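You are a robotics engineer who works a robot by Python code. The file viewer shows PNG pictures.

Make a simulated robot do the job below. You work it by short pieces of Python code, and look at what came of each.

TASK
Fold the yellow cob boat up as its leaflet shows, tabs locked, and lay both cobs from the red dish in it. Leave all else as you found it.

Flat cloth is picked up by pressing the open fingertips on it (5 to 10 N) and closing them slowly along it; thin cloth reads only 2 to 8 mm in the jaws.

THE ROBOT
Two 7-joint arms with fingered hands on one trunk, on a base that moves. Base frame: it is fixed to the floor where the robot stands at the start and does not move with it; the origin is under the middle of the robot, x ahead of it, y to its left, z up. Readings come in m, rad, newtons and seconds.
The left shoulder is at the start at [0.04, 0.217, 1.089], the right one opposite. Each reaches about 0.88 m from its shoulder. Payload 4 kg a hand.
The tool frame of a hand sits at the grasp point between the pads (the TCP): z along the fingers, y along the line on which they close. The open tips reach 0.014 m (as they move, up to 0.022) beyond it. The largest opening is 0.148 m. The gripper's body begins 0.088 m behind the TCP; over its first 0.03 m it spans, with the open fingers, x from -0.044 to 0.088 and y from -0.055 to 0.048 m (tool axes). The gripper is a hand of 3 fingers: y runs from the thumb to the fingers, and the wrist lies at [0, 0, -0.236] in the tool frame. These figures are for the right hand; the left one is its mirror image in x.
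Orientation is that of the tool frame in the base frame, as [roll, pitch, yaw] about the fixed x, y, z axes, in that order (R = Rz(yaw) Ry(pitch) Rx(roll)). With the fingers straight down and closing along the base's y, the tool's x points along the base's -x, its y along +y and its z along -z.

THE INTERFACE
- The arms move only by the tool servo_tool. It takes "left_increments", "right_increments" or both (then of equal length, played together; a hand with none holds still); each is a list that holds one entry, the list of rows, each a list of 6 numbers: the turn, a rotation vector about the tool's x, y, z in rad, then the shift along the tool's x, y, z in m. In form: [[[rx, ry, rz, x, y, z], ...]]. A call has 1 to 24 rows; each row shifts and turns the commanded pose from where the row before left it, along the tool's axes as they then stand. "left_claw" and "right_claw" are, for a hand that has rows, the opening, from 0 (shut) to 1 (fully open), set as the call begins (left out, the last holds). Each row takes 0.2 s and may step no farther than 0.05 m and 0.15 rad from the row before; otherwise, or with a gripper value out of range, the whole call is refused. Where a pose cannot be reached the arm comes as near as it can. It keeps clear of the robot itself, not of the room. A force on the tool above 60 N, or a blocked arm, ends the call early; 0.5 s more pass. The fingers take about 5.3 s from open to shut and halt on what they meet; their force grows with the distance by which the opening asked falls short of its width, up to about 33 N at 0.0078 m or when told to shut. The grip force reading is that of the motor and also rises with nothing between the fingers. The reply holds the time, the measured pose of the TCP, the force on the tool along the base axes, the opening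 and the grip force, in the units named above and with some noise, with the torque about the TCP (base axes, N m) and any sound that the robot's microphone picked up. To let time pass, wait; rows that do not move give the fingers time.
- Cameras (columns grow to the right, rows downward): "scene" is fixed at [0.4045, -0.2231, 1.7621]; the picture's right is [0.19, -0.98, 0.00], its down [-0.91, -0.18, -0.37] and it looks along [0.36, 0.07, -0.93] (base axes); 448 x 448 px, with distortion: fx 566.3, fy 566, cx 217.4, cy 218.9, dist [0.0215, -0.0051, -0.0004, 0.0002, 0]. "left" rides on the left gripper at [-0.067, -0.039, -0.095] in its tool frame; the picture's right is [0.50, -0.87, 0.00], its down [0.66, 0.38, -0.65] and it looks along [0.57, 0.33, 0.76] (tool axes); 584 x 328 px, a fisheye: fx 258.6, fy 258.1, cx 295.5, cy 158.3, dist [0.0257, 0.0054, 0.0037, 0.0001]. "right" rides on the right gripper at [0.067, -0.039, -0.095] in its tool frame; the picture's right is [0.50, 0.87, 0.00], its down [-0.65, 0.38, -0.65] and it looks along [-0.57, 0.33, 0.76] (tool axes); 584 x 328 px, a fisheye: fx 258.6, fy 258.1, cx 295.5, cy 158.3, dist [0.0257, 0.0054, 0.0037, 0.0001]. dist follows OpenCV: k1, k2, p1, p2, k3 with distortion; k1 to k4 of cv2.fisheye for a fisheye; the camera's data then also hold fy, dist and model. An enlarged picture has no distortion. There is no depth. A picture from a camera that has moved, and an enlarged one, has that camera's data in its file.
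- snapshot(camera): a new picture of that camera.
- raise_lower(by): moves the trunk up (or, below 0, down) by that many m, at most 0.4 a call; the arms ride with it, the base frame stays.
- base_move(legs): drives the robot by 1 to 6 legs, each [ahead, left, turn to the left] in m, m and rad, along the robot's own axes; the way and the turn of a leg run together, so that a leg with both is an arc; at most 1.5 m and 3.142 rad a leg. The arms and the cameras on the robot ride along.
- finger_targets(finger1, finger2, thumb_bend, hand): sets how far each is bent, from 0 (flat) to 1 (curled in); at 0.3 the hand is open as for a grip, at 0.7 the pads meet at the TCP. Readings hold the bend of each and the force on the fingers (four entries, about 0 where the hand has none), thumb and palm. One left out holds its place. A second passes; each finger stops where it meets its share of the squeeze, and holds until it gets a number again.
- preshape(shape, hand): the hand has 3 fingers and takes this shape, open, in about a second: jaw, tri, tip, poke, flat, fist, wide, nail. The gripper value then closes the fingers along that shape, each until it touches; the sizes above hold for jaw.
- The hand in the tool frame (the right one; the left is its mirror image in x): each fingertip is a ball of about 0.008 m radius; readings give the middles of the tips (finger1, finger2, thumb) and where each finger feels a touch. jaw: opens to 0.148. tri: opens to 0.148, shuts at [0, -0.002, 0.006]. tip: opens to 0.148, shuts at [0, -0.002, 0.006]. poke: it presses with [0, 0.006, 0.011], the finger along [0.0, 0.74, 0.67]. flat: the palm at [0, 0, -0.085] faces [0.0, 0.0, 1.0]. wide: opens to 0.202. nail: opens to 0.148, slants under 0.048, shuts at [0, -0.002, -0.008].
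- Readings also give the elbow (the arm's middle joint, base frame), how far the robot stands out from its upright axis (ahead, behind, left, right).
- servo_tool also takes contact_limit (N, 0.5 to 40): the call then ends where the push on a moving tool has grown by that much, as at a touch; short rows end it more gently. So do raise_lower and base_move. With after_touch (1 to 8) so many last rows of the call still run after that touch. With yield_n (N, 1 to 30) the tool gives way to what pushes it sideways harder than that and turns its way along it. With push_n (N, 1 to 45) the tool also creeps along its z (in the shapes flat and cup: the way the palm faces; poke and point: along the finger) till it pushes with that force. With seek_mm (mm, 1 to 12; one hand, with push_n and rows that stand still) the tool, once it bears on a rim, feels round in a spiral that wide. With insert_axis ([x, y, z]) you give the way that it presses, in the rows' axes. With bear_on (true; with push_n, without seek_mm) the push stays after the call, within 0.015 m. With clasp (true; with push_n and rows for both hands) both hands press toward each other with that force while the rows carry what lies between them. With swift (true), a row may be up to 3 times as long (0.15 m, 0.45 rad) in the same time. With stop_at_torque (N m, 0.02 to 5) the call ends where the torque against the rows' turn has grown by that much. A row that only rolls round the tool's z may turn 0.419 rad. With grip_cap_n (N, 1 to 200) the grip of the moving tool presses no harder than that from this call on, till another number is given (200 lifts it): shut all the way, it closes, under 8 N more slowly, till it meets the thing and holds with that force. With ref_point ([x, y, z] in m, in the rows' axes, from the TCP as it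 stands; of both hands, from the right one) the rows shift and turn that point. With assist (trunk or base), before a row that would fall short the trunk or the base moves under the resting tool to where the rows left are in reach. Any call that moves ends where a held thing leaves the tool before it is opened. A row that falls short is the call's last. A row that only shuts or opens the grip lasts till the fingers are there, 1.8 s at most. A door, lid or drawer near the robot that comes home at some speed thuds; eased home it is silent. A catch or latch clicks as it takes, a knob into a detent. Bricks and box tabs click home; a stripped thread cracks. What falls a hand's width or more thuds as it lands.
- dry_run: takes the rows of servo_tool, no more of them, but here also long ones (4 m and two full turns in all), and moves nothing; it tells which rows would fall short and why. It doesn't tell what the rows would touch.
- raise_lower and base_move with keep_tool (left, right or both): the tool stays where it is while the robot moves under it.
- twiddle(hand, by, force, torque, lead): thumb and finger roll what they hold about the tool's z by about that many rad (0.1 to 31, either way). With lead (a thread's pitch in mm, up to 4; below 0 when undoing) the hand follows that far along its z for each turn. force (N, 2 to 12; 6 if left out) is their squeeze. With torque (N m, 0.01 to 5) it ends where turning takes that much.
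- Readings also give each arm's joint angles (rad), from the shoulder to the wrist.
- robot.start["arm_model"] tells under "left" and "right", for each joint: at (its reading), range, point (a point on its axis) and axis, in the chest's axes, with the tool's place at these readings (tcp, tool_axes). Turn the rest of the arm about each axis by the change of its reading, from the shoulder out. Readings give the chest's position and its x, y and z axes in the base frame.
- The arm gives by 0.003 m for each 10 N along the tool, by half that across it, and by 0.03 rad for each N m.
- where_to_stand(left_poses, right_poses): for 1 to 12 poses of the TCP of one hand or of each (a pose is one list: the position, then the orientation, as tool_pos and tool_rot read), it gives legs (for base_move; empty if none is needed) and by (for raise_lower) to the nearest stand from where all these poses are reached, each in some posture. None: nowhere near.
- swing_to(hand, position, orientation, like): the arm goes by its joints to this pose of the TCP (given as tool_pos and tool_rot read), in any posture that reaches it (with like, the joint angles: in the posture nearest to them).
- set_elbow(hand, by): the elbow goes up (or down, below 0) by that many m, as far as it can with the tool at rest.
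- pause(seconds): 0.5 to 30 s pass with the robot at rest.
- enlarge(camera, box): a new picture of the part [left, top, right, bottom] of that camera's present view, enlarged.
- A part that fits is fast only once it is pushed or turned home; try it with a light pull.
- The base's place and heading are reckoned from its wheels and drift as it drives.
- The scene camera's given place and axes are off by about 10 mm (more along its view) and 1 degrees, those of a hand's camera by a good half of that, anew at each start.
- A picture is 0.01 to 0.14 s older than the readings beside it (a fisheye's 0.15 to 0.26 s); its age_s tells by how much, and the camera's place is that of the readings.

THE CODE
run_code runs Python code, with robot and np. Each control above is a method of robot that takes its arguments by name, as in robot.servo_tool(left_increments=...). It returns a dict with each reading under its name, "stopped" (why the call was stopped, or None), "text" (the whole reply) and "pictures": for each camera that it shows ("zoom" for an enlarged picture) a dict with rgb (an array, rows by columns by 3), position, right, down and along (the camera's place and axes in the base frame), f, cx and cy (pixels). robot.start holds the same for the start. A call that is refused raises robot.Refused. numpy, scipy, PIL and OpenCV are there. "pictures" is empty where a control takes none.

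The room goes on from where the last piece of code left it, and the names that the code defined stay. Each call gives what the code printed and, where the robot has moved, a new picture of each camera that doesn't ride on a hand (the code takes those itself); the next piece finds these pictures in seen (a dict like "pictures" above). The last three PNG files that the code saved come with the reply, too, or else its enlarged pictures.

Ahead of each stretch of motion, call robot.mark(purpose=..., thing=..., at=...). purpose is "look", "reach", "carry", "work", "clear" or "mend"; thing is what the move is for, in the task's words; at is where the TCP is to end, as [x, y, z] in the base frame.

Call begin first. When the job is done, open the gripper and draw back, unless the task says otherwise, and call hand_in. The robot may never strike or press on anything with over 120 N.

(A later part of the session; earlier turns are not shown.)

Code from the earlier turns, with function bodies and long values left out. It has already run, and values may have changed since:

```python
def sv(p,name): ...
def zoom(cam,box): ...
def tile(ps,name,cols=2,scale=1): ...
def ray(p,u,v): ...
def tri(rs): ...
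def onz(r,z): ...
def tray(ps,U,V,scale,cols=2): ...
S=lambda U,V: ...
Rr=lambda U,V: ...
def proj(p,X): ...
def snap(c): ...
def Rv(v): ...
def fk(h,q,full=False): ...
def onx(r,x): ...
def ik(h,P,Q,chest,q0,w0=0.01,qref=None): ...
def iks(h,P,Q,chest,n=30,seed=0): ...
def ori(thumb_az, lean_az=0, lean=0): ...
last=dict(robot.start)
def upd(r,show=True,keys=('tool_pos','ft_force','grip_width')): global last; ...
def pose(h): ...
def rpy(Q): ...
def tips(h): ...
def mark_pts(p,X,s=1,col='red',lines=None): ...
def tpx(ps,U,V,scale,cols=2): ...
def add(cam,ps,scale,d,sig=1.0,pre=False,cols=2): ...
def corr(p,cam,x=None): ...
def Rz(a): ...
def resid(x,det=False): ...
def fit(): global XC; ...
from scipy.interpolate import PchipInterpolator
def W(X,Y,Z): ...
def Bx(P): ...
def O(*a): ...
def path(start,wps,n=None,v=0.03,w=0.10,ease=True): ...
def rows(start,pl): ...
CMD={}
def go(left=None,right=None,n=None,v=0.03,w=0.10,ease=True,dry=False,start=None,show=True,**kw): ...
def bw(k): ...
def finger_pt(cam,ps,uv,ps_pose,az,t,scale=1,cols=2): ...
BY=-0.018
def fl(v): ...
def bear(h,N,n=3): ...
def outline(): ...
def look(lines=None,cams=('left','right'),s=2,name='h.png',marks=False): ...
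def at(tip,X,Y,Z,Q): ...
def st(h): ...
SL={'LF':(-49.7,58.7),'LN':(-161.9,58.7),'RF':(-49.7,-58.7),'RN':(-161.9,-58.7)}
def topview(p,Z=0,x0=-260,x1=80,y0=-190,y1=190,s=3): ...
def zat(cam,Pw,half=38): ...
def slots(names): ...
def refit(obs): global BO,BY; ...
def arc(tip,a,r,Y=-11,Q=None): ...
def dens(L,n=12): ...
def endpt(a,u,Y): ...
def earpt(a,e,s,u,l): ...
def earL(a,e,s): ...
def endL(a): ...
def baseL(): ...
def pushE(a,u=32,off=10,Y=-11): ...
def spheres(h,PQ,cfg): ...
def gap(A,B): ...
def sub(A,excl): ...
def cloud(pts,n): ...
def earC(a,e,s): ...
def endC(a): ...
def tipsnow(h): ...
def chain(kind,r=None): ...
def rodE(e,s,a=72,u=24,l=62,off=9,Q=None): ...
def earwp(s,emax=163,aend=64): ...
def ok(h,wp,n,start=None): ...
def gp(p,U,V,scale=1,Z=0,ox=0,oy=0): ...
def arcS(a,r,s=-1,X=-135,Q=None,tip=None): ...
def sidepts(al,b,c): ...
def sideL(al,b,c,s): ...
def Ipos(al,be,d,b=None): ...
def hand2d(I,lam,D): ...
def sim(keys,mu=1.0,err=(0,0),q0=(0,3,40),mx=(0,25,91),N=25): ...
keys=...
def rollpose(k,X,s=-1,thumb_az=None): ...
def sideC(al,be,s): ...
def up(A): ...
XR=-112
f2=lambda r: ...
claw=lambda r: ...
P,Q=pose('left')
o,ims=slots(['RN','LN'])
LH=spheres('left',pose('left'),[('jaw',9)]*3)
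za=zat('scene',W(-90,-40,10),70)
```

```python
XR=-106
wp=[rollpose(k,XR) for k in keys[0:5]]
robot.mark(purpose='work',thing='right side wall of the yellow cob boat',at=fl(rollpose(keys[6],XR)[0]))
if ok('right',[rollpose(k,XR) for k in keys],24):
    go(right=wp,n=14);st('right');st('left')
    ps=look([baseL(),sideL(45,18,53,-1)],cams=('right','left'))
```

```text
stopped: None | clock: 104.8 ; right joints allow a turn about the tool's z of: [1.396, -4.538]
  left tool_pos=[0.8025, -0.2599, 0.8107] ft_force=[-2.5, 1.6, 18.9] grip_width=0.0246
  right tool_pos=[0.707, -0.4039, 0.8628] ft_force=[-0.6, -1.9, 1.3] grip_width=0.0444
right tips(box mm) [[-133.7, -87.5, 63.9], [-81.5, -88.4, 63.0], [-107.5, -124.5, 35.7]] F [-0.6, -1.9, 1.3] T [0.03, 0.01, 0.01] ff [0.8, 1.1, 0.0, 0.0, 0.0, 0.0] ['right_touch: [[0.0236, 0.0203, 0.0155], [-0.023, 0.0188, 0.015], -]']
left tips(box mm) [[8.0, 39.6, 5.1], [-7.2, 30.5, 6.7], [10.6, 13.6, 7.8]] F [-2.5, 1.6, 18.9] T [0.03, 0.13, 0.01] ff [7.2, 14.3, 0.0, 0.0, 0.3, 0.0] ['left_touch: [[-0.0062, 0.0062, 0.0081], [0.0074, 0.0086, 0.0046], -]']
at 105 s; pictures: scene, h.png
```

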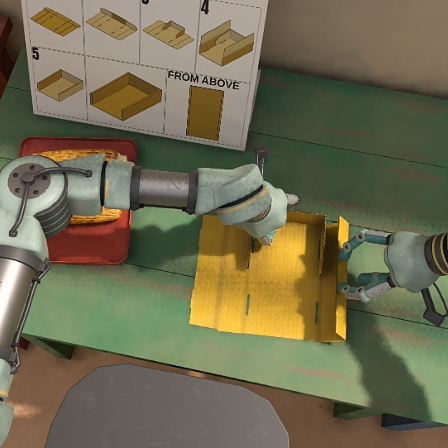

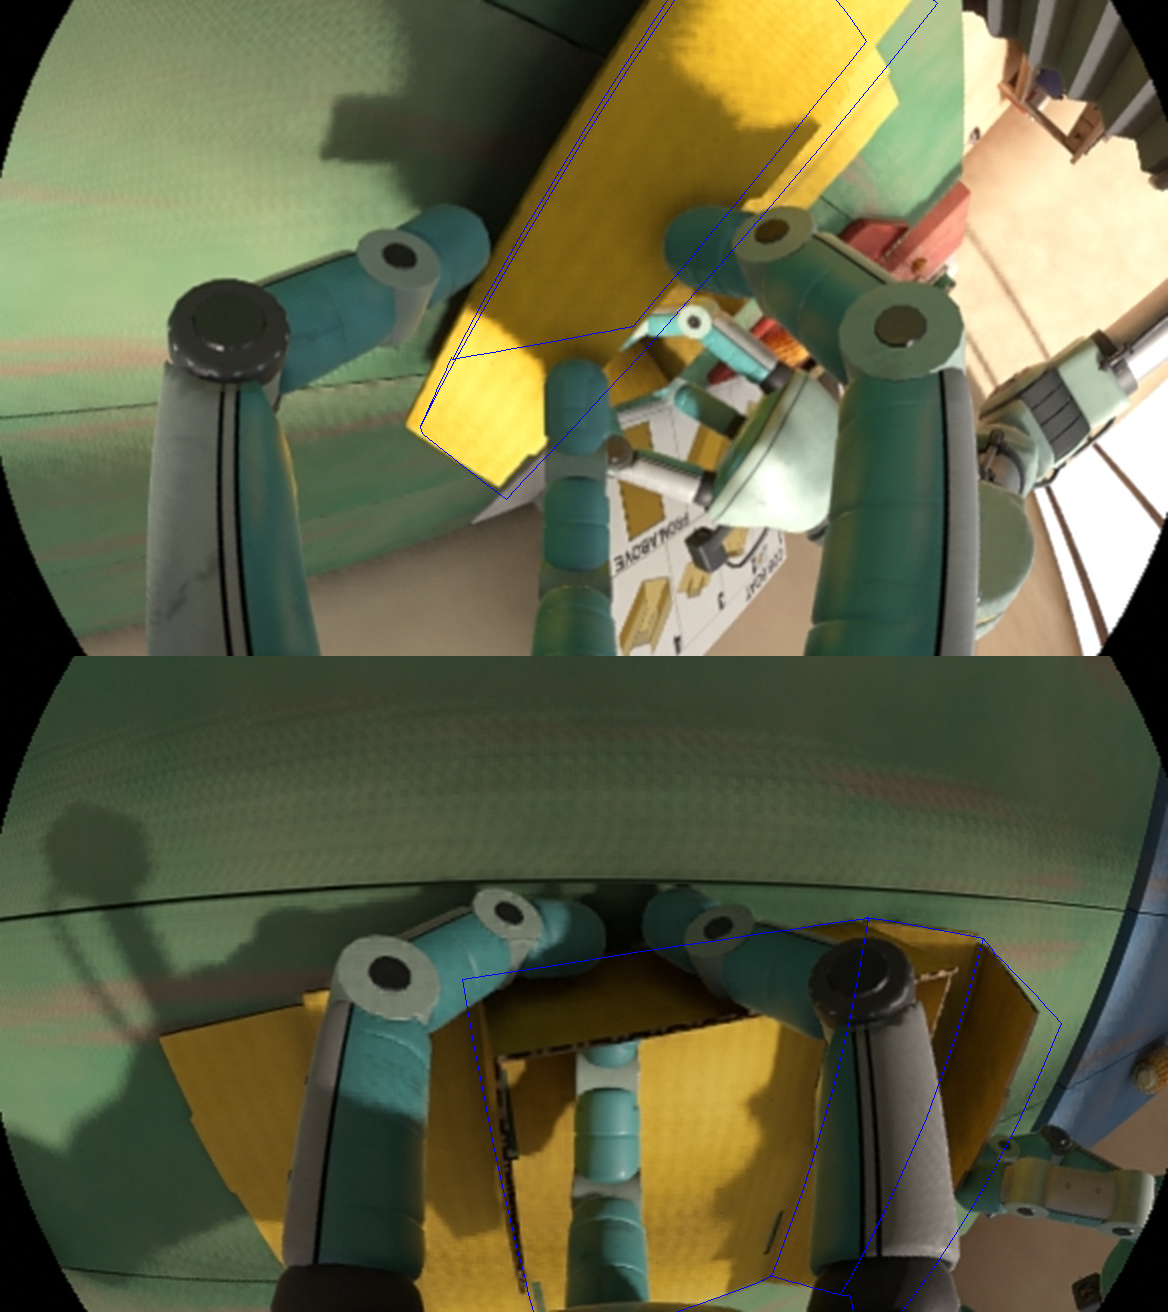

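```python
o,ims=slots(['RN','LN']);print(o)
if len(o)>=2: refit([(SL[k],v) for k,v in o.items()])
za=zat('scene',W(-170,-80,30),42);zb=zat('scene',W(-45,-80,30),42)
L=[baseL(),endL(90),earL(90,90,-1),sideL(42,30,58,-1)]
tile([mark_pts(za,None,1.6,lines=L),mark_pts(zb,None,1.6,lines=L)],'a.png');st('right')
ps=look(L,cams=('right','left'))
```

```text
{'RN': array([-163.875 ,  -56.3169]), 'LN': array([-161.875 ,   61.6671])}
shift [-0.9983 -0.069 ] turn deg -0.971153316484054 res 0.30044842870101407
right tips(box mm) [[-131.2, -89.7, 63.9], [-79.0, -89.7, 63.0], [-104.4, -126.2, 35.7]] F [-0.6, -1.9, 1.3] T [0.03, 0.01, 0.01] ff [0.8, 1.1, 0.0, 0.0, 0.0, 0.0] ['right_touch: [[0.0236, 0.0203, 0.0155], [-0.023, 0.0188, 0.015], -]']
at 105 s; pictures: a.png, h.png
```

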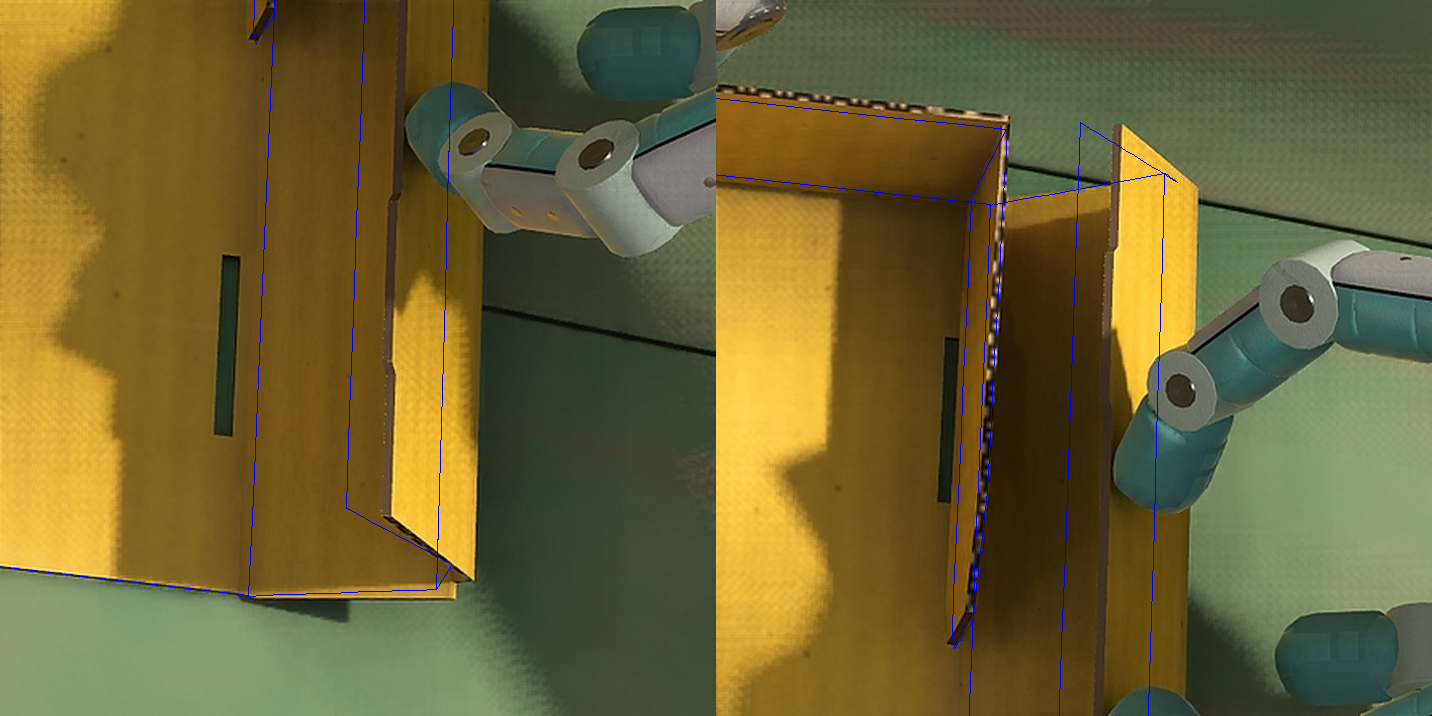

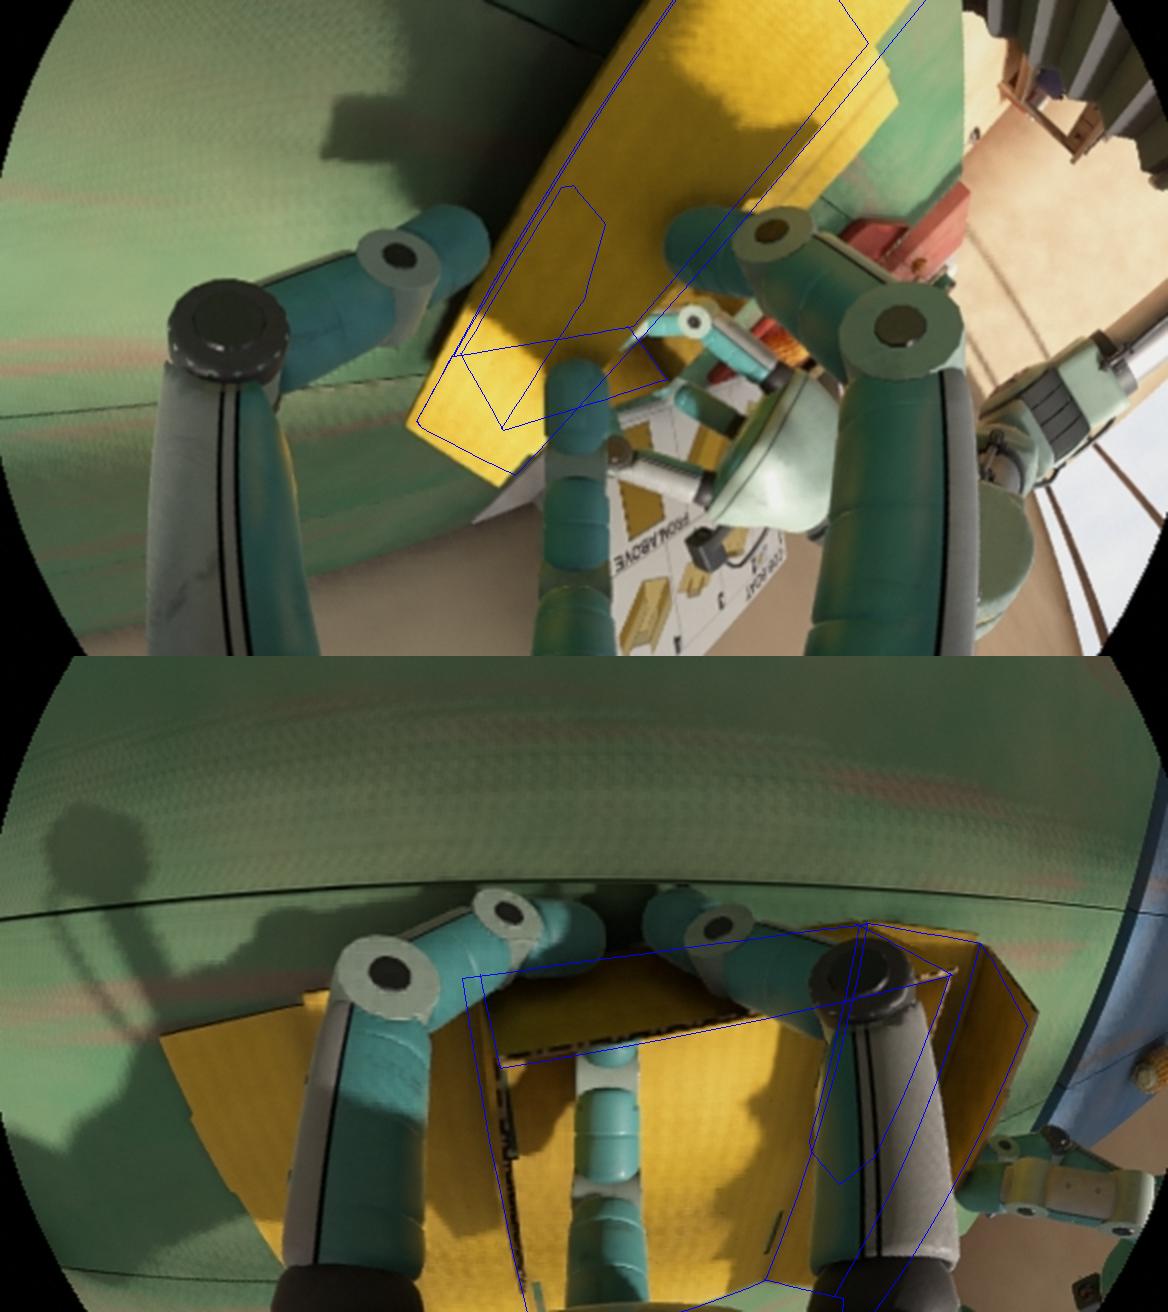

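```python
def onX(p,U,V,scale,X,ox=0,oy=0):
    o,d=ray(p,(U-ox+.5)/scale-.5,(V-oy+.5)/scale-.5);o=Bx(o);d=d@Rz(BY);return o+d*(X-o[0])/d[0]
for n,a in {'B':(456,598,1.6,-211.3),'C':(470,580,1.6,-207.5),'E':(386,515,1.6,-205.2)}.items(): v=onX(za,*a);print(n,v[1]+65.4,v[2]+1)
v=onX(zb,1119,124,1.6,-6.4,716);print('Efar',v[1]+65.4,v[2]+1)
v=onX(za,449,126,1.6,-131.2);print('ball1',v[1]+65.4,v[2]+1)
v=onX(zb,1162,467,1.6,-79,716);print('ball2',v[1]+65.4,v[2]+1)
v=onX(ps[0],500,486,2,-6.4);print('E right cam',v[1]+65.4,v[2]+1)
v=onX(ps[0],407,426,2,-4);print('C right cam',v[1]+65.4,v[2]+1)
v=onX(ps[0],890,70,2,-205);print('E near right cam',v[1]+65.4,v[2]+1)
print(sidepts(35,25,61))
```

```text
B -35.76176289419466 23.644605360787978
C -38.417953311093484 23.2875979454883
E -13.991383807239018 63.628967925618554
Efar -13.840622969006361 65.90663696860952
ball1 -22.592384554553675 67.8830035017545
ball2 -23.424030749353065 70.28298803636483
E right cam -12.218748687263428 64.02766836059482
C right cam -33.5783112249041 29.631972230146317
E near right cam 635.5219959706533 -179.90183974057732
[[  0.       0.    ]
 [-34.2406  23.9755]
 [-36.9906  28.7386]
 [-15.9255  63.7968]]
at 105 s; pictures: none, as the robot has not moved
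```

```python
def hand2(k):
    I=np.array(k[:2]);l=np.radians(k[2]);rI,rO=k[3],k[4];u=np.array([np.cos(l),np.sin(l)]);up_=np.array([-np.sin(l),np.cos(l)]);ax=I-u*rI/2;out=[]
    for r,f,dn in ((rI,.5,5),(rO,-1,2)):
        c=chain('jaw',r);pts=np.array([c[j+1]+(c[j]-c[j+1])*t for j in (2,1) for t in np.linspace(0,1,12)])
        out.append(ax+np.outer(pts[:,0]*f,u)+np.outer(6-pts[:,1],up_));out.append((out[-1][0]+dn*u-9.3*up_)[None])
    return out
def sim2(keys,mus=(1,.2,1,.2),err=(0,0),q0=(35,25,61),mx=(36,25,91),N=15):
    q=np.array(q0,float);mx=np.array(mx,float);ft=[0.]*4;out=[];prev=None;kc=1.2;RR=(9,1.5,9,1.5)
    K=np.array(keys,float);K[1:,:2]+=err;tt=np.linspace(0,len(K)-1,(len(K)-1)*N+1);tr=PchipInterpolator(np.arange(len(K)),K)(tt)
    for it,k in enumerate(tr):
        H=hand2(k);prev=prev or H;dH=[a-b for a,b in zip(H,prev)];prev=H
        for sub_ in range(12):
            p=sidepts(*q);mx=np.maximum(mx,q);rest=0.58*np.maximum(mx-22,0)
            tau=-140*np.radians(q-rest);Kk=np.eye(3)*200.;cs=[];Fs=''
            for i in range(4):
                best=None
                for sg in range(3):
                    a,b=p[sg],p[sg+1];t=np.clip((H[i]-a)@(b-a)/((b-a)@(b-a)),0,1);c=a+np.outer(t,b-a);ds=np.linalg.norm(H[i]-c,axis=1);j=ds.argmin()
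                    if best is None or ds[j]<best[0]: best=(ds[j],sg,c[j],j,t[j])
                ds,sg,c,j,t_=best;n=(c-H[i][j])/ds;e=p[sg+1]-p[sg]
                if i%2 and 0<t_<1 and ds<4 and n@[e[1],-e[0]]<0: n=-n;ds=-ds
                if ds>RR[i]: ft[i]=0;continue
                tg=np.array([-n[1],n[0]]);c=c-n
                J=np.array([[(c-p[m])[1],-(c-p[m])[0]] if m<=sg else [0,0] for m in range(3)])
                if sub_==0: ft[i]+=kc*(dH[i][j]@tg+(RR[i]-1)*np.radians(k[2]-tr[max(it-1,0)][2]))
                fn=kc*(RR[i]-ds);ft[i]=np.clip(ft[i],-mus[i]*fn,mus[i]*fn);tau+=J@(fn*n+ft[i]*tg);Kk+=kc*J@J.T;cs.append((i,J@tg));Fs+=f" {('Ib','In','Ob','On')[i]}[{'WSF'[sg]}{t_*(42,5.5,41)[sg]:.0f} {fn:.1f},{ft[i]:.1f}]"
            for m in (1,2):
                if p[m,1]<0:
                    J=np.array([-(p[m]-p[x])[0] if x<m else 0 for x in range(3)]);tau+=J*(-p[m,1]*5);Kk+=5*np.outer(J,J)
            dq=np.linalg.solve(Kk,tau);q+=np.degrees(dq)
            for i,Jt in cs: ft[i]-=kc*Jt@dq
        if it%N==0: out.append(f"a={q[0]:.0f} b={q[1]:.0f} c={q[2]:.0f} O={H[2][0].round(0)}"+Fs)
    print('\n'.join(out))
def keyO(al,rho,lam,rI=30.2,rO=23,off=9.5):
    a=np.radians(al);Op=rho*np.array([-np.cos(a),np.sin(a)])-off*np.array([np.sin(a),np.cos(a)]);l=np.radians(lam)
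    return (*(Op+(rI/2+rO)*np.array([np.cos(l),np.sin(l)])),lam,rI,rO)
k2=[(-24.3,67,38,30.2,23),(-26,61,47,30.2,23),keyO(38,44,59),keyO(50,40,55),keyO(68,37,43),keyO(88,34,24),keyO(91,31,10),keyO(91,29,-3)]
print(np.round(k2,1))
for err in ((0,0),(0,3),(-2,-3)): print(err);sim2(k2,err=err)
def rollpose2(k,X,s=-1,thumb_az=None): return rollpose((k[0],k[1],k[2],k[3]*1.5),X,s,thumb_az)
for k in k2:
    A=spheres('right',rollpose2(k,XR),[('jaw',30),('jaw',30),('jaw',23)]);z=A[0][:,2]-A[0][:,3];print(round(z.min()+5,1),A[1][z.argmin()],gap(A,LH))
ok('right',[rollpose2(k,XR) for k in k2[1:]],24)
```

```text
[[-24.3  67.   38.   30.2  23. ]
 [-26.   61.   47.   30.2  23. ]
 [-20.9  52.3  59.   30.2  23. ]
 [-11.1  55.7  55.   30.2  23. ]
 [  5.2  56.7  43.   30.2  23. ]
 [ 24.1  49.1  24.   30.2  23. ]
 [ 28.6  37.8  10.   30.2  23. ]
 [ 29.1  27.2  -3.   30.2  23. ]]
(0, 0)
a=35 b=27 c=62 O=[-54.  44.] In[F41 1.3,0.1]
a=30 b=31 c=65 O=[-52.  33.] In[F40 1.5,-0.1]
a=31 b=39 c=68 O=[-41.  20.] Ib[F30 1.1,-0.3] In[F37 1.0,-0.2] Ob[W42 4.9,-4.9]
a=46 b=36 c=67 O=[-33.  25.] Ib[F27 1.8,-1.6] In[F35 0.6,-0.1] Ob[W41 2.7,-2.7]
a=63 b=35 c=66 O=[-23.  31.] Ib[F26 2.1,-1.7] In[F35 0.3,-0.1] Ob[W38 3.4,-3.4]
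a=82 b=38 c=69 O=[-11.  34.] Ib[F27 2.7,-1.6] Ob[W35 4.0,-4.0] On[W27 0.3,-0.1]
a=85 b=51 c=72 O=[-9. 31.] Ib[F28 2.8,0.1] Ob[W32 3.1,-3.1]
a=88 b=65 c=73 O=[-9. 29.] Ib[F30 2.6,2.3] Ob[W30 1.4,-1.4]
(0, 3)
a=35 b=27 c=62 O=[-54.  44.] In[F41 1.3,0.1]
a=32 b=28 c=63 O=[-52.  36.] In[F41 1.4,0.0]
a=34 b=35 c=66 O=[-41.  23.] Ib[F30 0.8,-0.4] In[F37 1.1,-0.2] Ob[S1 3.8,-3.8]
a=49 b=31 c=64 O=[-33.  28.] Ib[F27 1.3,-1.3] In[F35 0.8,-0.2] Ob[W42 2.6,-2.6]
a=65 b=31 c=64 O=[-23.  34.] Ib[F26 1.6,-1.5] In[F35 0.5,-0.1] Ob[W40 3.0,-3.0]
a=83 b=34 c=67 O=[-11.  37.] Ib[F27 2.1,-1.4] In[F35 0.3,-0.1] Ob[W38 3.6,-3.6] On[W30 0.1,-0.0]
a=86 b=47 c=71 O=[-9. 34.] Ib[F28 2.8,-0.2] Ob[W35 3.0,-3.0]
a=87 b=61 c=73 O=[-9. 32.] Ib[F29 2.7,1.7] Ob[W33 1.8,-1.7]
(-2, -3)
a=35 b=27 c=62 O=[-54.  44.] In[F41 1.3,0.1]
a=29 b=32 c=65 O=[-54.  30.] In[F37 1.6,-0.1]
a=27 b=42 c=69 O=[-43.  17.] Ib[F29 1.2,-0.1] In[F37 1.0,-0.1] Ob[W42 4.1,-4.1]
a=41 b=39 c=69 O=[-35.  22.] Ib[F27 1.9,-1.7] In[F35 0.6,-0.1] Ob[W41 2.8,-2.8]
a=58 b=40 c=69 O=[-25.  28.] Ib[F27 2.5,-1.5] In[F36 0.2,-0.0] Ob[W37 3.3,-3.3]
a=78 b=44 c=71 O=[-13.  31.] Ib[F28 2.8,-1.0] Ob[W33 3.9,-3.8]
a=82 b=58 c=73 O=[-11.  28.] Ib[F29 2.7,1.0] Ob[W30 2.4,-2.4]
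a=83 b=70 c=75 O=[-11.  26.] Ib[F33 2.5,2.5] Ob[W27 1.4,-1.2]
36.5 f2.2 (np.float64(109.0), 'f1.1', 'body')
26.1 f2.2 (np.float64(113.9), 'f1.2', 'body')
9.8 f2.1 (np.float64(112.7), 'f1.2', 'body')
16.2 f2.1 (np.float64(102.9), 'f1.2', 'body')
23.7 f2.2 (np.float64(85.4), 'f1.1', 'body')
26.6 f2.2 (np.float64(57.5), 'f1.0', 'body')
24.2 f2.2 (np.float64(43.8), 'f1.0', 'body')
20.2 f0.2 (np.float64(35.7), 'f1.0', 'body')
at 105 s; pictures: scene
```

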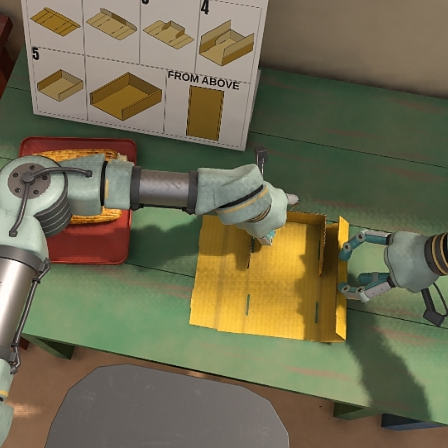

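```python
k3=[(-24.3,67,38,30.2,30.2),(-25,60.5,48,30.2,30.2),(-19.5,54.5,58,30.2,30.2),(-14,55,58,30.2,30.2),(-14,55,58,30.2,23),keyO(55,39,52),keyO(70,37,41),keyO(90,34,22),keyO(93,31,9),keyO(93,29,-3)]
print(np.round(k3,1))
for err in ((0,0),(0,2.5),(-2,-3)): print(err);sim2(k3,err=err)
for k in k3[:5]:
    A=spheres('right',rollpose2(k,XR),[('jaw',30),('jaw',30),('jaw',k[4])]);z=A[0][:,2]-A[0][:,3];print(round(z.min()+5,1),A[1][z.argmin()])
print(ok('right',[rollpose2(k,XR) for k in k3[1:4]],10))
q=np.array(last['right_joint angles']);ch=np.array(last['chest position'])
for k in k3[:4]:
    q,e=ik('right',*rollpose2(k,XR),ch,q);_,_,pp,_=fk('right',q,True);print(q.round(2),(pp[3]+ch).round(2),(pp[5]+ch).round(2))
```

```text
[[-24.3  67.   38.   30.2  30.2]
 [-25.   60.5  48.   30.2  30.2]
 [-19.5  54.5  58.   30.2  30.2]
 [-14.   55.   58.   30.2  30.2]
 [-14.   55.   58.   30.2  23. ]
 [ -6.7  56.5  52.   30.2  23. ]
 [  7.2  56.5  41.   30.2  23. ]
 [ 25.8  48.3  22.   30.2  23. ]
 [ 29.8  37.4   9.   30.2  23. ]
 [ 30.1  27.5  -3.   30.2  23. ]]
(0, 0)
a=35 b=27 c=62 O=[-60.  39.] In[F41 1.3,0.1]
a=29 b=32 c=65 O=[-55.  27.] In[F41 1.5,-0.1]
a=29 b=40 c=68 O=[-44.  16.] Ib[F34 0.8,-0.0] In[F41 1.0,-0.2] Ob[W42 0.8,-0.8]
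a=35 b=40 c=68 O=[-38.  17.] Ib[F33 1.4,-0.2] In[F41 0.6,-0.1] Ob[W41 0.8,-0.8]
a=43 b=36 c=67 O=[-34.  23.] Ib[F27 1.8,-1.8] In[F35 0.6,-0.1] Ob[W41 2.8,-0.0]
a=51 b=35 c=67 O=[-30.  26.] Ib[F27 1.9,-1.8] In[F35 0.5,-0.1] Ob[W40 3.1,-1.2]
a=65 b=35 c=67 O=[-22.  32.] Ib[F27 2.1,-1.8] In[F35 0.3,-0.1] Ob[W38 3.6,-3.6]
a=83 b=38 c=69 O=[-9. 34.] Ib[F27 2.7,-1.8] Ob[W35 4.2,-4.2] On[W27 0.4,-0.1]
a=87 b=50 c=72 O=[-8. 31.] Ib[F28 2.8,-0.1] Ob[W32 3.4,-3.4]
a=89 b=63 c=74 O=[-8. 29.] Ib[F30 2.6,1.9] Ob[W30 1.8,-1.8]
(0, 2.5)
a=35 b=27 c=62 O=[-60.  39.] In[F41 1.3,0.1]
a=32 b=29 c=64 O=[-55.  29.] In[F41 1.4,0.0]
a=32 b=36 c=66 O=[-44.  19.] Ib[F34 2.3,0.2] In[F41 0.4,0.1] Ob[W42 0.4,-0.4]
a=38 b=36 c=67 O=[-38.  19.] Ib[F33 1.2,-0.4] In[F41 0.7,-0.1] Ob[W42 1.1,-1.1]
a=46 b=32 c=65 O=[-34.  25.] Ib[F26 1.4,-1.4] In[F34 0.7,-0.1] Ob[W42 2.3,0.1]
a=53 b=32 c=64 O=[-30.  29.] Ib[F26 1.5,-1.4] In[F34 0.6,-0.1] Ob[W41 2.5,-0.7]
a=67 b=32 c=64 O=[-22.  34.] Ib[F26 1.7,-1.5] In[F35 0.5,-0.1] Ob[W40 3.0,-2.8]
a=85 b=35 c=67 O=[-9. 36.] Ib[F27 2.2,-1.4] In[F35 0.2,-0.0] Ob[W37 3.6,-3.6] On[W29 0.1,-0.0]
a=88 b=47 c=71 O=[-8. 34.] Ib[F28 2.8,-0.2] Ob[W34 3.1,-3.1]
a=89 b=60 c=73 O=[-8. 32.] Ib[F29 2.7,1.6] Ob[W32 1.8,-1.8]
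(-2, -3)
a=35 b=27 c=62 O=[-60.  39.] In[F41 1.3,0.1]
a=29 b=33 c=65 O=[-57.  24.] In[F38 1.7,-0.1]
a=29 b=41 c=68 O=[-46.  13.] Ib[F30 1.0,0.1] In[F38 1.0,0.0]
a=34 b=43 c=68 O=[-40.  14.] Ib[F30 1.6,0.6] In[F38 0.5,-0.1]
a=38 b=39 c=69 O=[-36.  20.] Ib[F27 1.9,-1.9] In[F35 0.6,-0.1] Ob[W41 2.9,0.3]
a=45 b=40 c=69 O=[-32.  23.] Ib[F27 2.1,-1.8] In[F36 0.5,-0.1] Ob[W39 3.1,-1.5]
a=60 b=40 c=69 O=[-24.  29.] Ib[F27 2.5,-1.7] In[F36 0.2,-0.0] Ob[W37 3.6,-3.6]
a=79 b=43 c=71 O=[-11.  31.] Ib[F28 2.8,-1.1] Ob[W33 4.1,-4.1]
a=84 b=57 c=73 O=[-10.  28.] Ib[F29 2.7,0.7] Ob[W30 2.8,-2.8]
a=85 b=69 c=75 O=[-10.  26.] Ib[F32 2.5,2.5] Ob[W27 1.4,-1.2]
32.1 f2.2
19.8 f2.2
8.4 f2.1
8.9 f2.1
13.3 f2.1
True
[ 1.38  1.13 -1.46  1.81 -1.48  1.39  1.66] [ 0.48 -0.7   1.06] [ 0.72 -0.55  1.05]
[ 1.26  1.15 -1.4   1.73 -1.29  1.33  1.48] [ 0.47 -0.7   1.04] [ 0.72 -0.58  1.01]
[ 1.13  1.14 -1.35  1.65 -1.1   1.31  1.3 ] [ 0.47 -0.7   1.02] [ 0.72 -0.6   0.97]
[ 1.13  1.13 -1.35  1.66 -1.11  1.29  1.32] [ 0.47 -0.7   1.02] [ 0.72 -0.59  0.97]
at 105 s; pictures: scene
```

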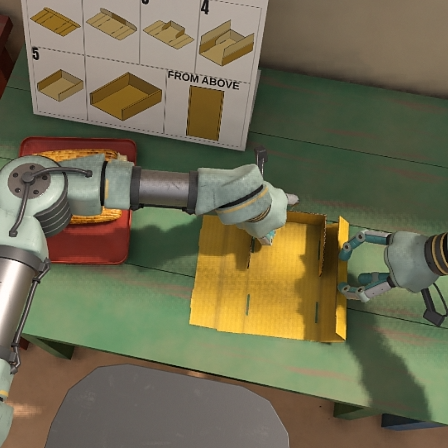

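```python
bear('left',29,4);st('left')
k3=[(-27,60,44,30.2),(-26,55,51,30.2),(-21.5,51.8,58,30.2),(-17,52.3,58,30.2)]
XR=-96
wp=[rollpose2(k,x) for k,x in zip(k3,(-102,-98,-96,-96))]
robot.mark(purpose='work',thing='right side wall of the yellow cob boat',at=fl(wp[-1][0]))
go(right=wp,n=9);st('right');st('left')
L=[baseL(),endL(90),earL(90,90,-1),sideL(34,43,68,-1)]
ps=look(L,cams=('right','left'))
za=zat('scene',W(-140,-80,30),55);tile([mark_pts(za,None,1.6,lines=L)],'a.png',cols=1)
```

```text
stopped: None | clock: 105.9 ; left joints allow a turn about the tool's z of: [3.316, -3.316]
  left tool_pos=[0.8022, -0.2604, 0.8106] ft_force=[-5.3, 2.5, 29.3] grip_width=0.0248
  right tool_pos=[0.7065, -0.4035, 0.8631] ft_force=[0.6, -1.1, 0.5] grip_width=0.0446
left tips(box mm) [[8.0, 39.3, 5.0], [-7.7, 30.5, 7.3], [10.3, 13.4, 9.0]] F [-5.3, 2.5, 29.3] T [0.12, 0.22, -0.02] ff [11.5, 20.0, 0.0, 0.0, 0.5, 0.0] ['left_touch: [[-0.0062, 0.0054, 0.008], [0.0086, 0.0078, 0.0047], [0.0071, -0.029, -0.0178]]']
stopped: None | clock: 108.3 ; right joints allow a turn about the tool's z of: [1.745, -4.363]
  left tool_pos=[0.8023, -0.2604, 0.8106] ft_force=[-5.6, 3.4, 30.6] grip_width=0.0248
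  right tool_pos=[0.7162, -0.393, 0.8438] ft_force=[0.2, -1.2, 1.4] grip_width=0.045
right tips(box mm) [[-120.4, -83.2, 49.6], [-67.5, -81.8, 49.9], [-94.8, -106.7, 11.0]] F [0.2, -1.2, 1.4] T [0.01, -0.04, 0.0] ff [0.1, 1.9, 0.0, 0.1, 0.0, 0.1] ['right_touch: [-, [-0.0291, 0.0099, 0.0151], -]']
left tips(box mm) [[8.1, 39.3, 5.0], [-7.6, 30.5, 7.3], [10.4, 13.4, 9.0]] F [-5.6, 3.4, 30.6] T [0.09, 0.19, -0.03] ff [12.1, 19.7, 0.0, 0.0, 0.6, 0.0] ['left_touch: [[-0.0065, 0.0045, 0.0079], [0.0079, 0.0075, 0.0041], [0.0072, -0.0289, -0.0188]]']
at 108 s; pictures: scene, h.png, a.png
```

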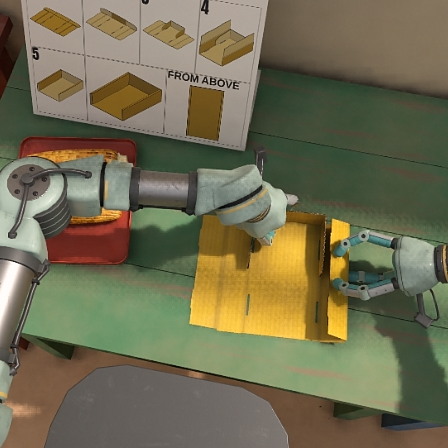

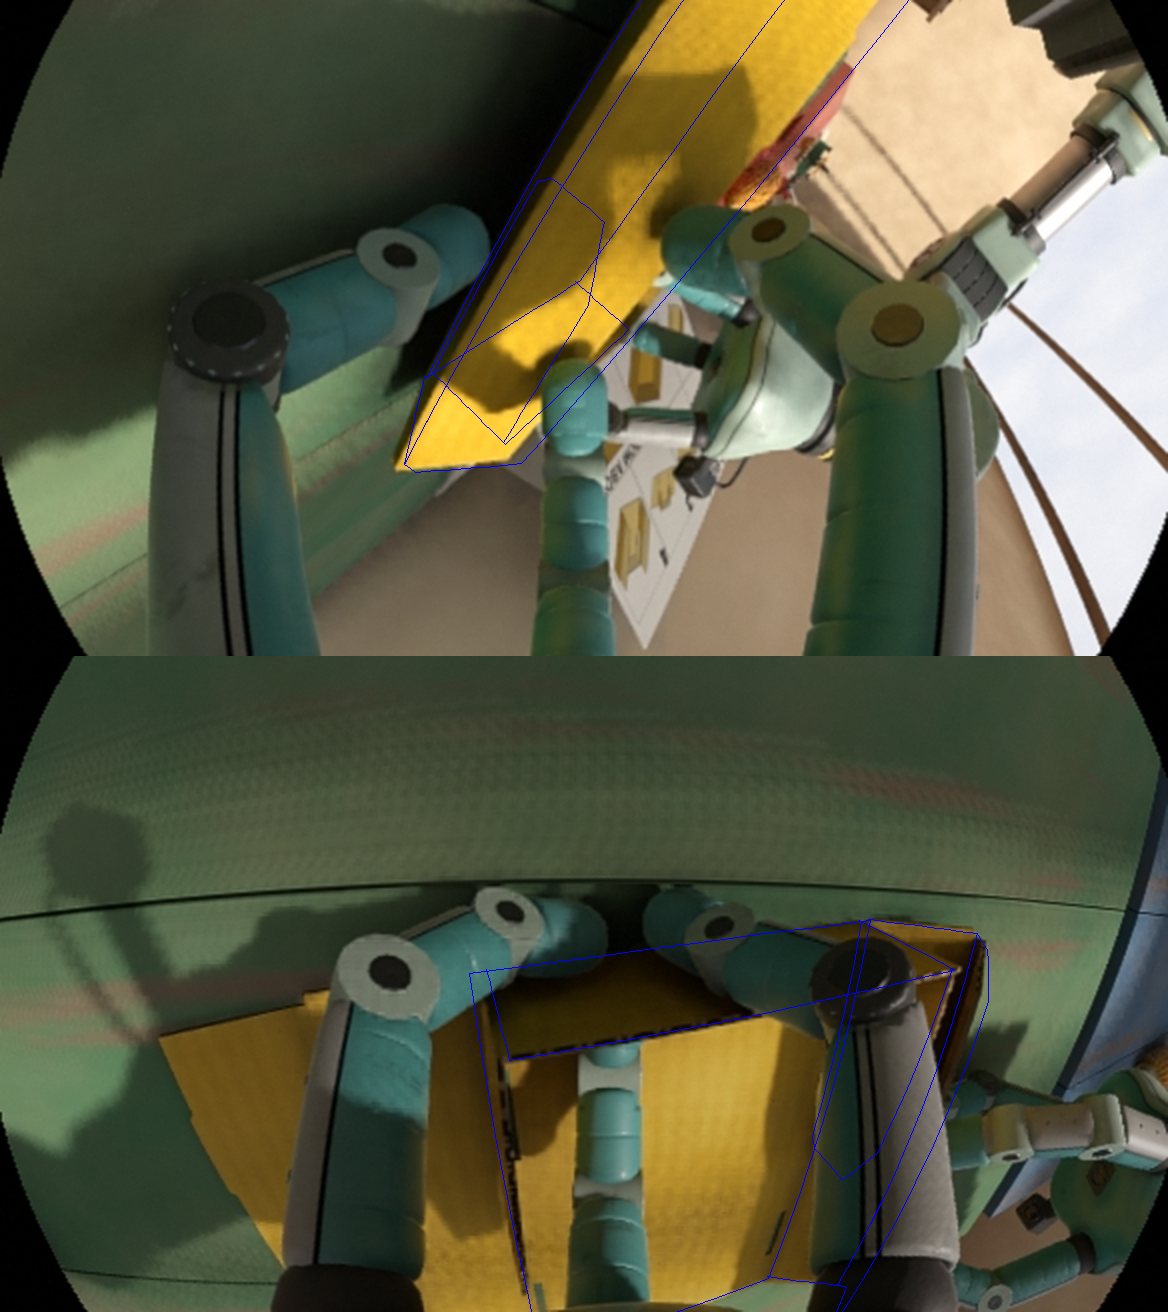

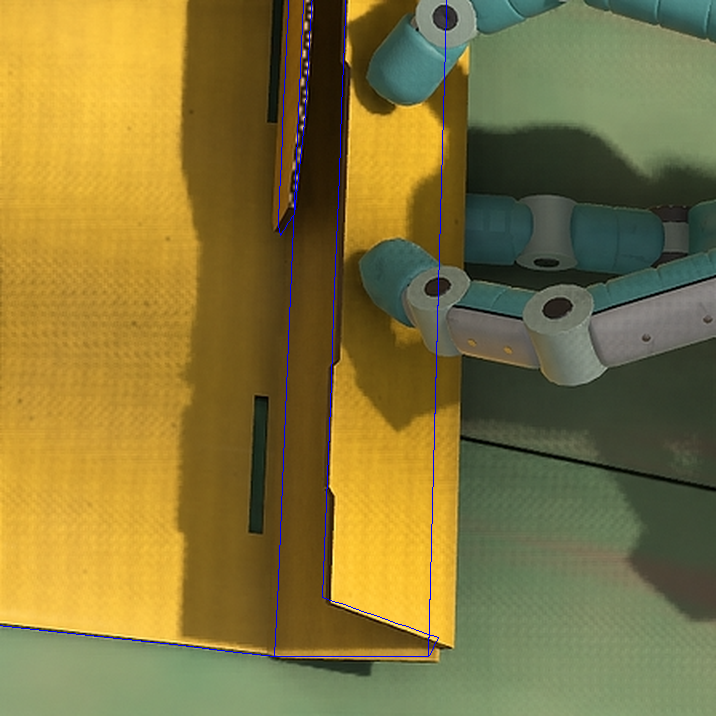

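```python
print(last['right_bend'],last['right_fingertips'])
upd(robot.finger_targets(thumb_bend=0.615,hand='right'),False);st('right');print(last['right_bend'],last['right_fingertips'])
rO=-last['right_fingertips'][2][1]*1000
if 19<rO<27:
    kk=[keyO(50,40,54),keyO(68,37,42),keyO(89,34,23)]
    wp=[rollpose2(k,XR) for k in kk]
    robot.mark(purpose='work',thing='right side wall of the yellow cob boat',at=fl(wp[-1][0]))
    go(right=wp,n=11,start=CMD);st('right');st('left')
o,ims=slots(['RN','LN']);print(o)
L=[baseL(),endL(90),earL(90,90,-1),sideL(85,38,69,-1)]
ps=look(L,cams=('right','left'))
za=zat('scene',W(-110,-50,30),70);tile([mark_pts(za,None,2,lines=L)],'a.png',cols=1)
```

```text
[0.58, 0.58, 0.58] [[0.0257, 0.0148, 0.0052], [-0.0272, 0.0156, 0.006], [0.0002, -0.0305, 0.0056]]
right tips(box mm) [[-120.5, -83.3, 49.8], [-67.8, -81.3, 51.2], [-94.6, -103.9, 13.6]] F [-0.1, -2.9, 1.7] T [0.05, 0.01, -0.02] ff [1.5, 0.8, 0.0, 0.1, 0.0, 0.0] ['right_touch: [[0.0285, 0.0111, 0.0147], [-0.029, 0.0111, 0.0152], -]']
[0.58, 0.57, 0.6] [[0.0257, 0.0148, 0.0052], [-0.027, 0.0168, 0.0057], [-0.0001, -0.0269, 0.0067]]
stopped: stopped in row 11 (left hand): the held thing left the tool; the commanded pose is now the measured one | clock: 112.9 ; right joints allow a turn about the tool's z of: [1.047, -4.887] ; stopped in row 11 (left hand): the held thing left the tool; the commanded pose is now the measured one
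  left tool_pos=[0.8034, -0.2612, 0.8134] ft_force=[-1.6, -0.5, 35.2] grip_width=0.0248
  right tool_pos=[0.7145, -0.3561, 0.851] ft_force=[-0.1, -1.8, -0.4] grip_width=0.0353
right tips(box mm) [[-120.0, -38.0, 49.4], [-67.2, -37.8, 50.1], [-93.8, -77.4, 32.9]] F [-0.1, -1.8, -0.4] T [0.16, 0.02, -0.03] ff [3.4, 2.7, 0.0, 0.1, 6.7, 0.0] ['right_touch: [[0.0279, 0.0162, 0.0144], [-0.0285, 0.017, 0.015], [0.0, -0.0169, 0.0056]]']
left tips(box mm) [[8.1, 40.2, 6.2], [-7.6, 30.7, 6.0], [11.4, 12.6, 11.9]] F [-1.6, -0.5, 35.2] T [0.15, 0.09, -0.07] ff [13.4, 24.4, 0.0, 0.1, 0.0, 0.0] ['left_touch: [[-0.0058, 0.0084, 0.0108], [0.005, 0.0081, 0.0073], -]']
{'LN': array([-161.375 ,   59.8175])}
at 113 s; pictures: scene, h.png, a.png
```

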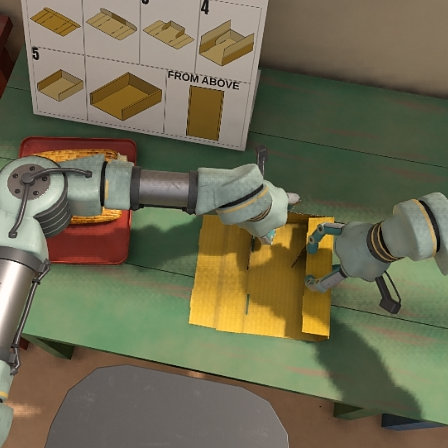

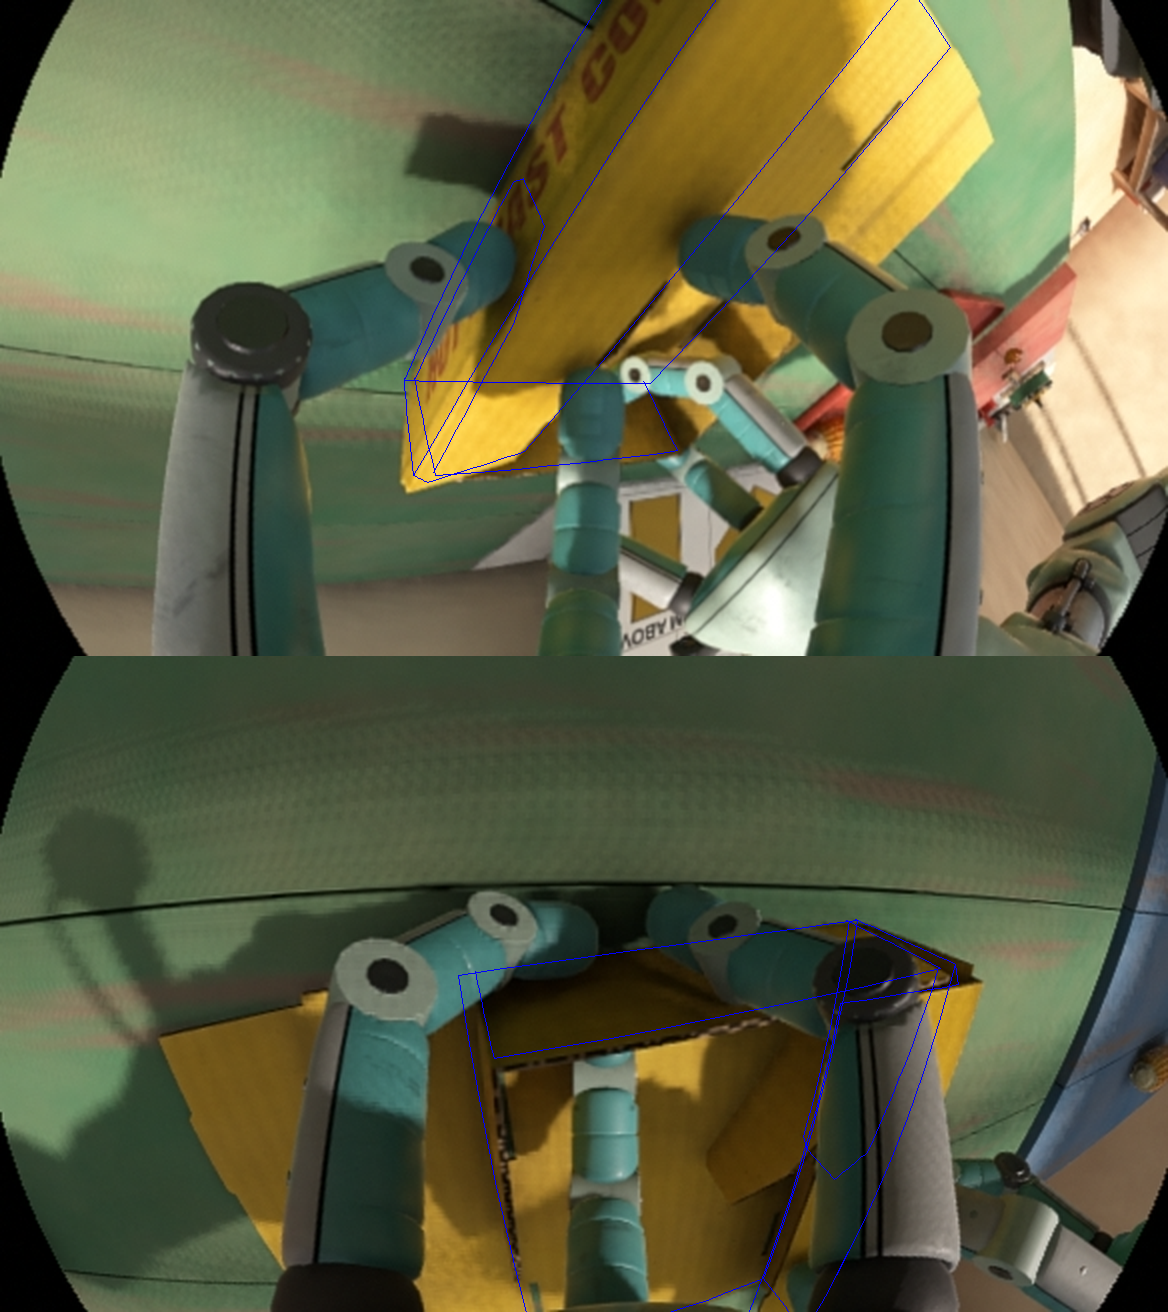

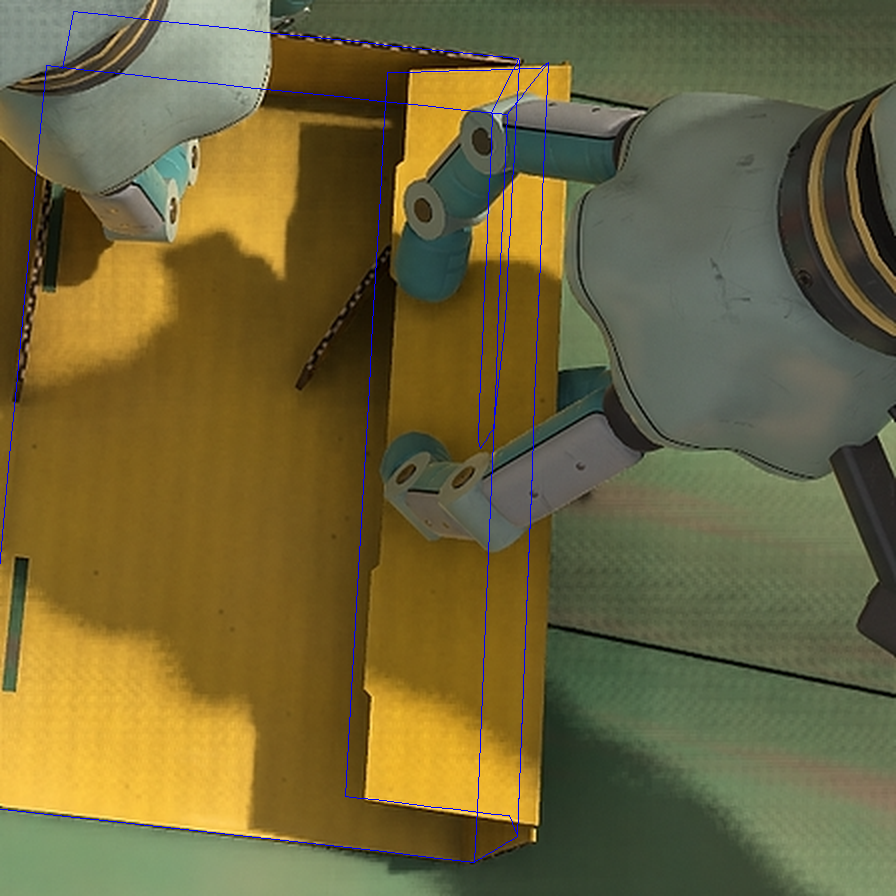

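```python
z1=zat('left',W(-50,-35,20),60);z2=zat('right',W(-15,-50,35),45);z3=zat('scene',W(-40,-40,30),37);z4=zat('left',W(-80,-15,10),30)
L=[endL(90),earL(90,120,-1)]
tile([mark_pts(z1,None,1,lines=L),mark_pts(z2,None,1),mark_pts(z3,None,1.3,lines=L),mark_pts(z4,None,1)],'a.png')
print(last['text'])
```

```text
clock: 112.9
left_tool_pos: [0.8034, -0.2612, 0.8134]
left_tool_rot: [-2.758, 0.086, -2.519]
left_ft_force: [-1.6, -0.5, 35.2]
left_still pressing with: 29
left_wrist_torque: [0.15, 0.09, -0.07]
left_grip_width: 0.0248
left_finger_force: 0.1
left_shape: jaw
left_bend: [0.69, 0.71, 0.63]
left_finger forces: [13.4, 24.4, 0.0, 0.1, 0.0, 0.0]
left_fingertips: [[-0.0107, 0.0059, 0.0021], [0.0076, 0.0056, 0.0007], [0.0005, -0.02, 0.0053]]
left_touch: [[-0.0058, 0.0084, 0.0108], [0.005, 0.0081, 0.0073], -]
left_joint angles: [1.499, 0.143, -1.653, 1.555, -2.302, 1.391, 0.126]
left_elbow: [0.6602, 0.0737, 1.0589]
right_tool_pos: [0.7145, -0.3561, 0.851]
right_tool_rot: [2.727, 0.004, -3.078]
right_ft_force: [-0.1, -1.8, -0.4]
right_wrist_torque: [0.16, 0.02, -0.03]
right_grip_width: 0.0353
right_finger_force: 6.8
right_shape: fingers
right_bend: [0.57, 0.56, 0.61]
right_finger forces: [3.4, 2.7, 0.0, 0.1, 6.7, 0.0]
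right_fingertips: [[0.0262, 0.0196, 0.0059], [-0.0266, 0.0201, 0.0056], [-0.0001, -0.0231, 0.0052]]
right_touch: [[0.0279, 0.0162, 0.0144], [-0.0285, 0.017, 0.015], [0.0, -0.0169, 0.0056]]
right_joint angles: [1.541, 0.939, -1.602, 1.916, -1.747, 1.421, 2.018]
right_elbow: [0.5367, -0.6603, 1.082]
right joints allow a turn about the tool's z of: [1.047, -4.887]
trunk travel left (down, up): [-0.258, 0.247]
robot x, y, heading: [0.262, -0.1658, -0.008]
stands out: [0.616, 0.276, 0.297, 0.563]
chest position: [0.2615, -0.1685, 1.0886]
chest axes: [[1.0, -0.0044, -0.0007], [0.0044, 1.0, 0.0012], [0.0007, -0.0012, 1.0]]
stopped in row 11 (left hand): the held thing left the tool; the commanded pose is now the measured one
at 113 s; pictures: a.png
```

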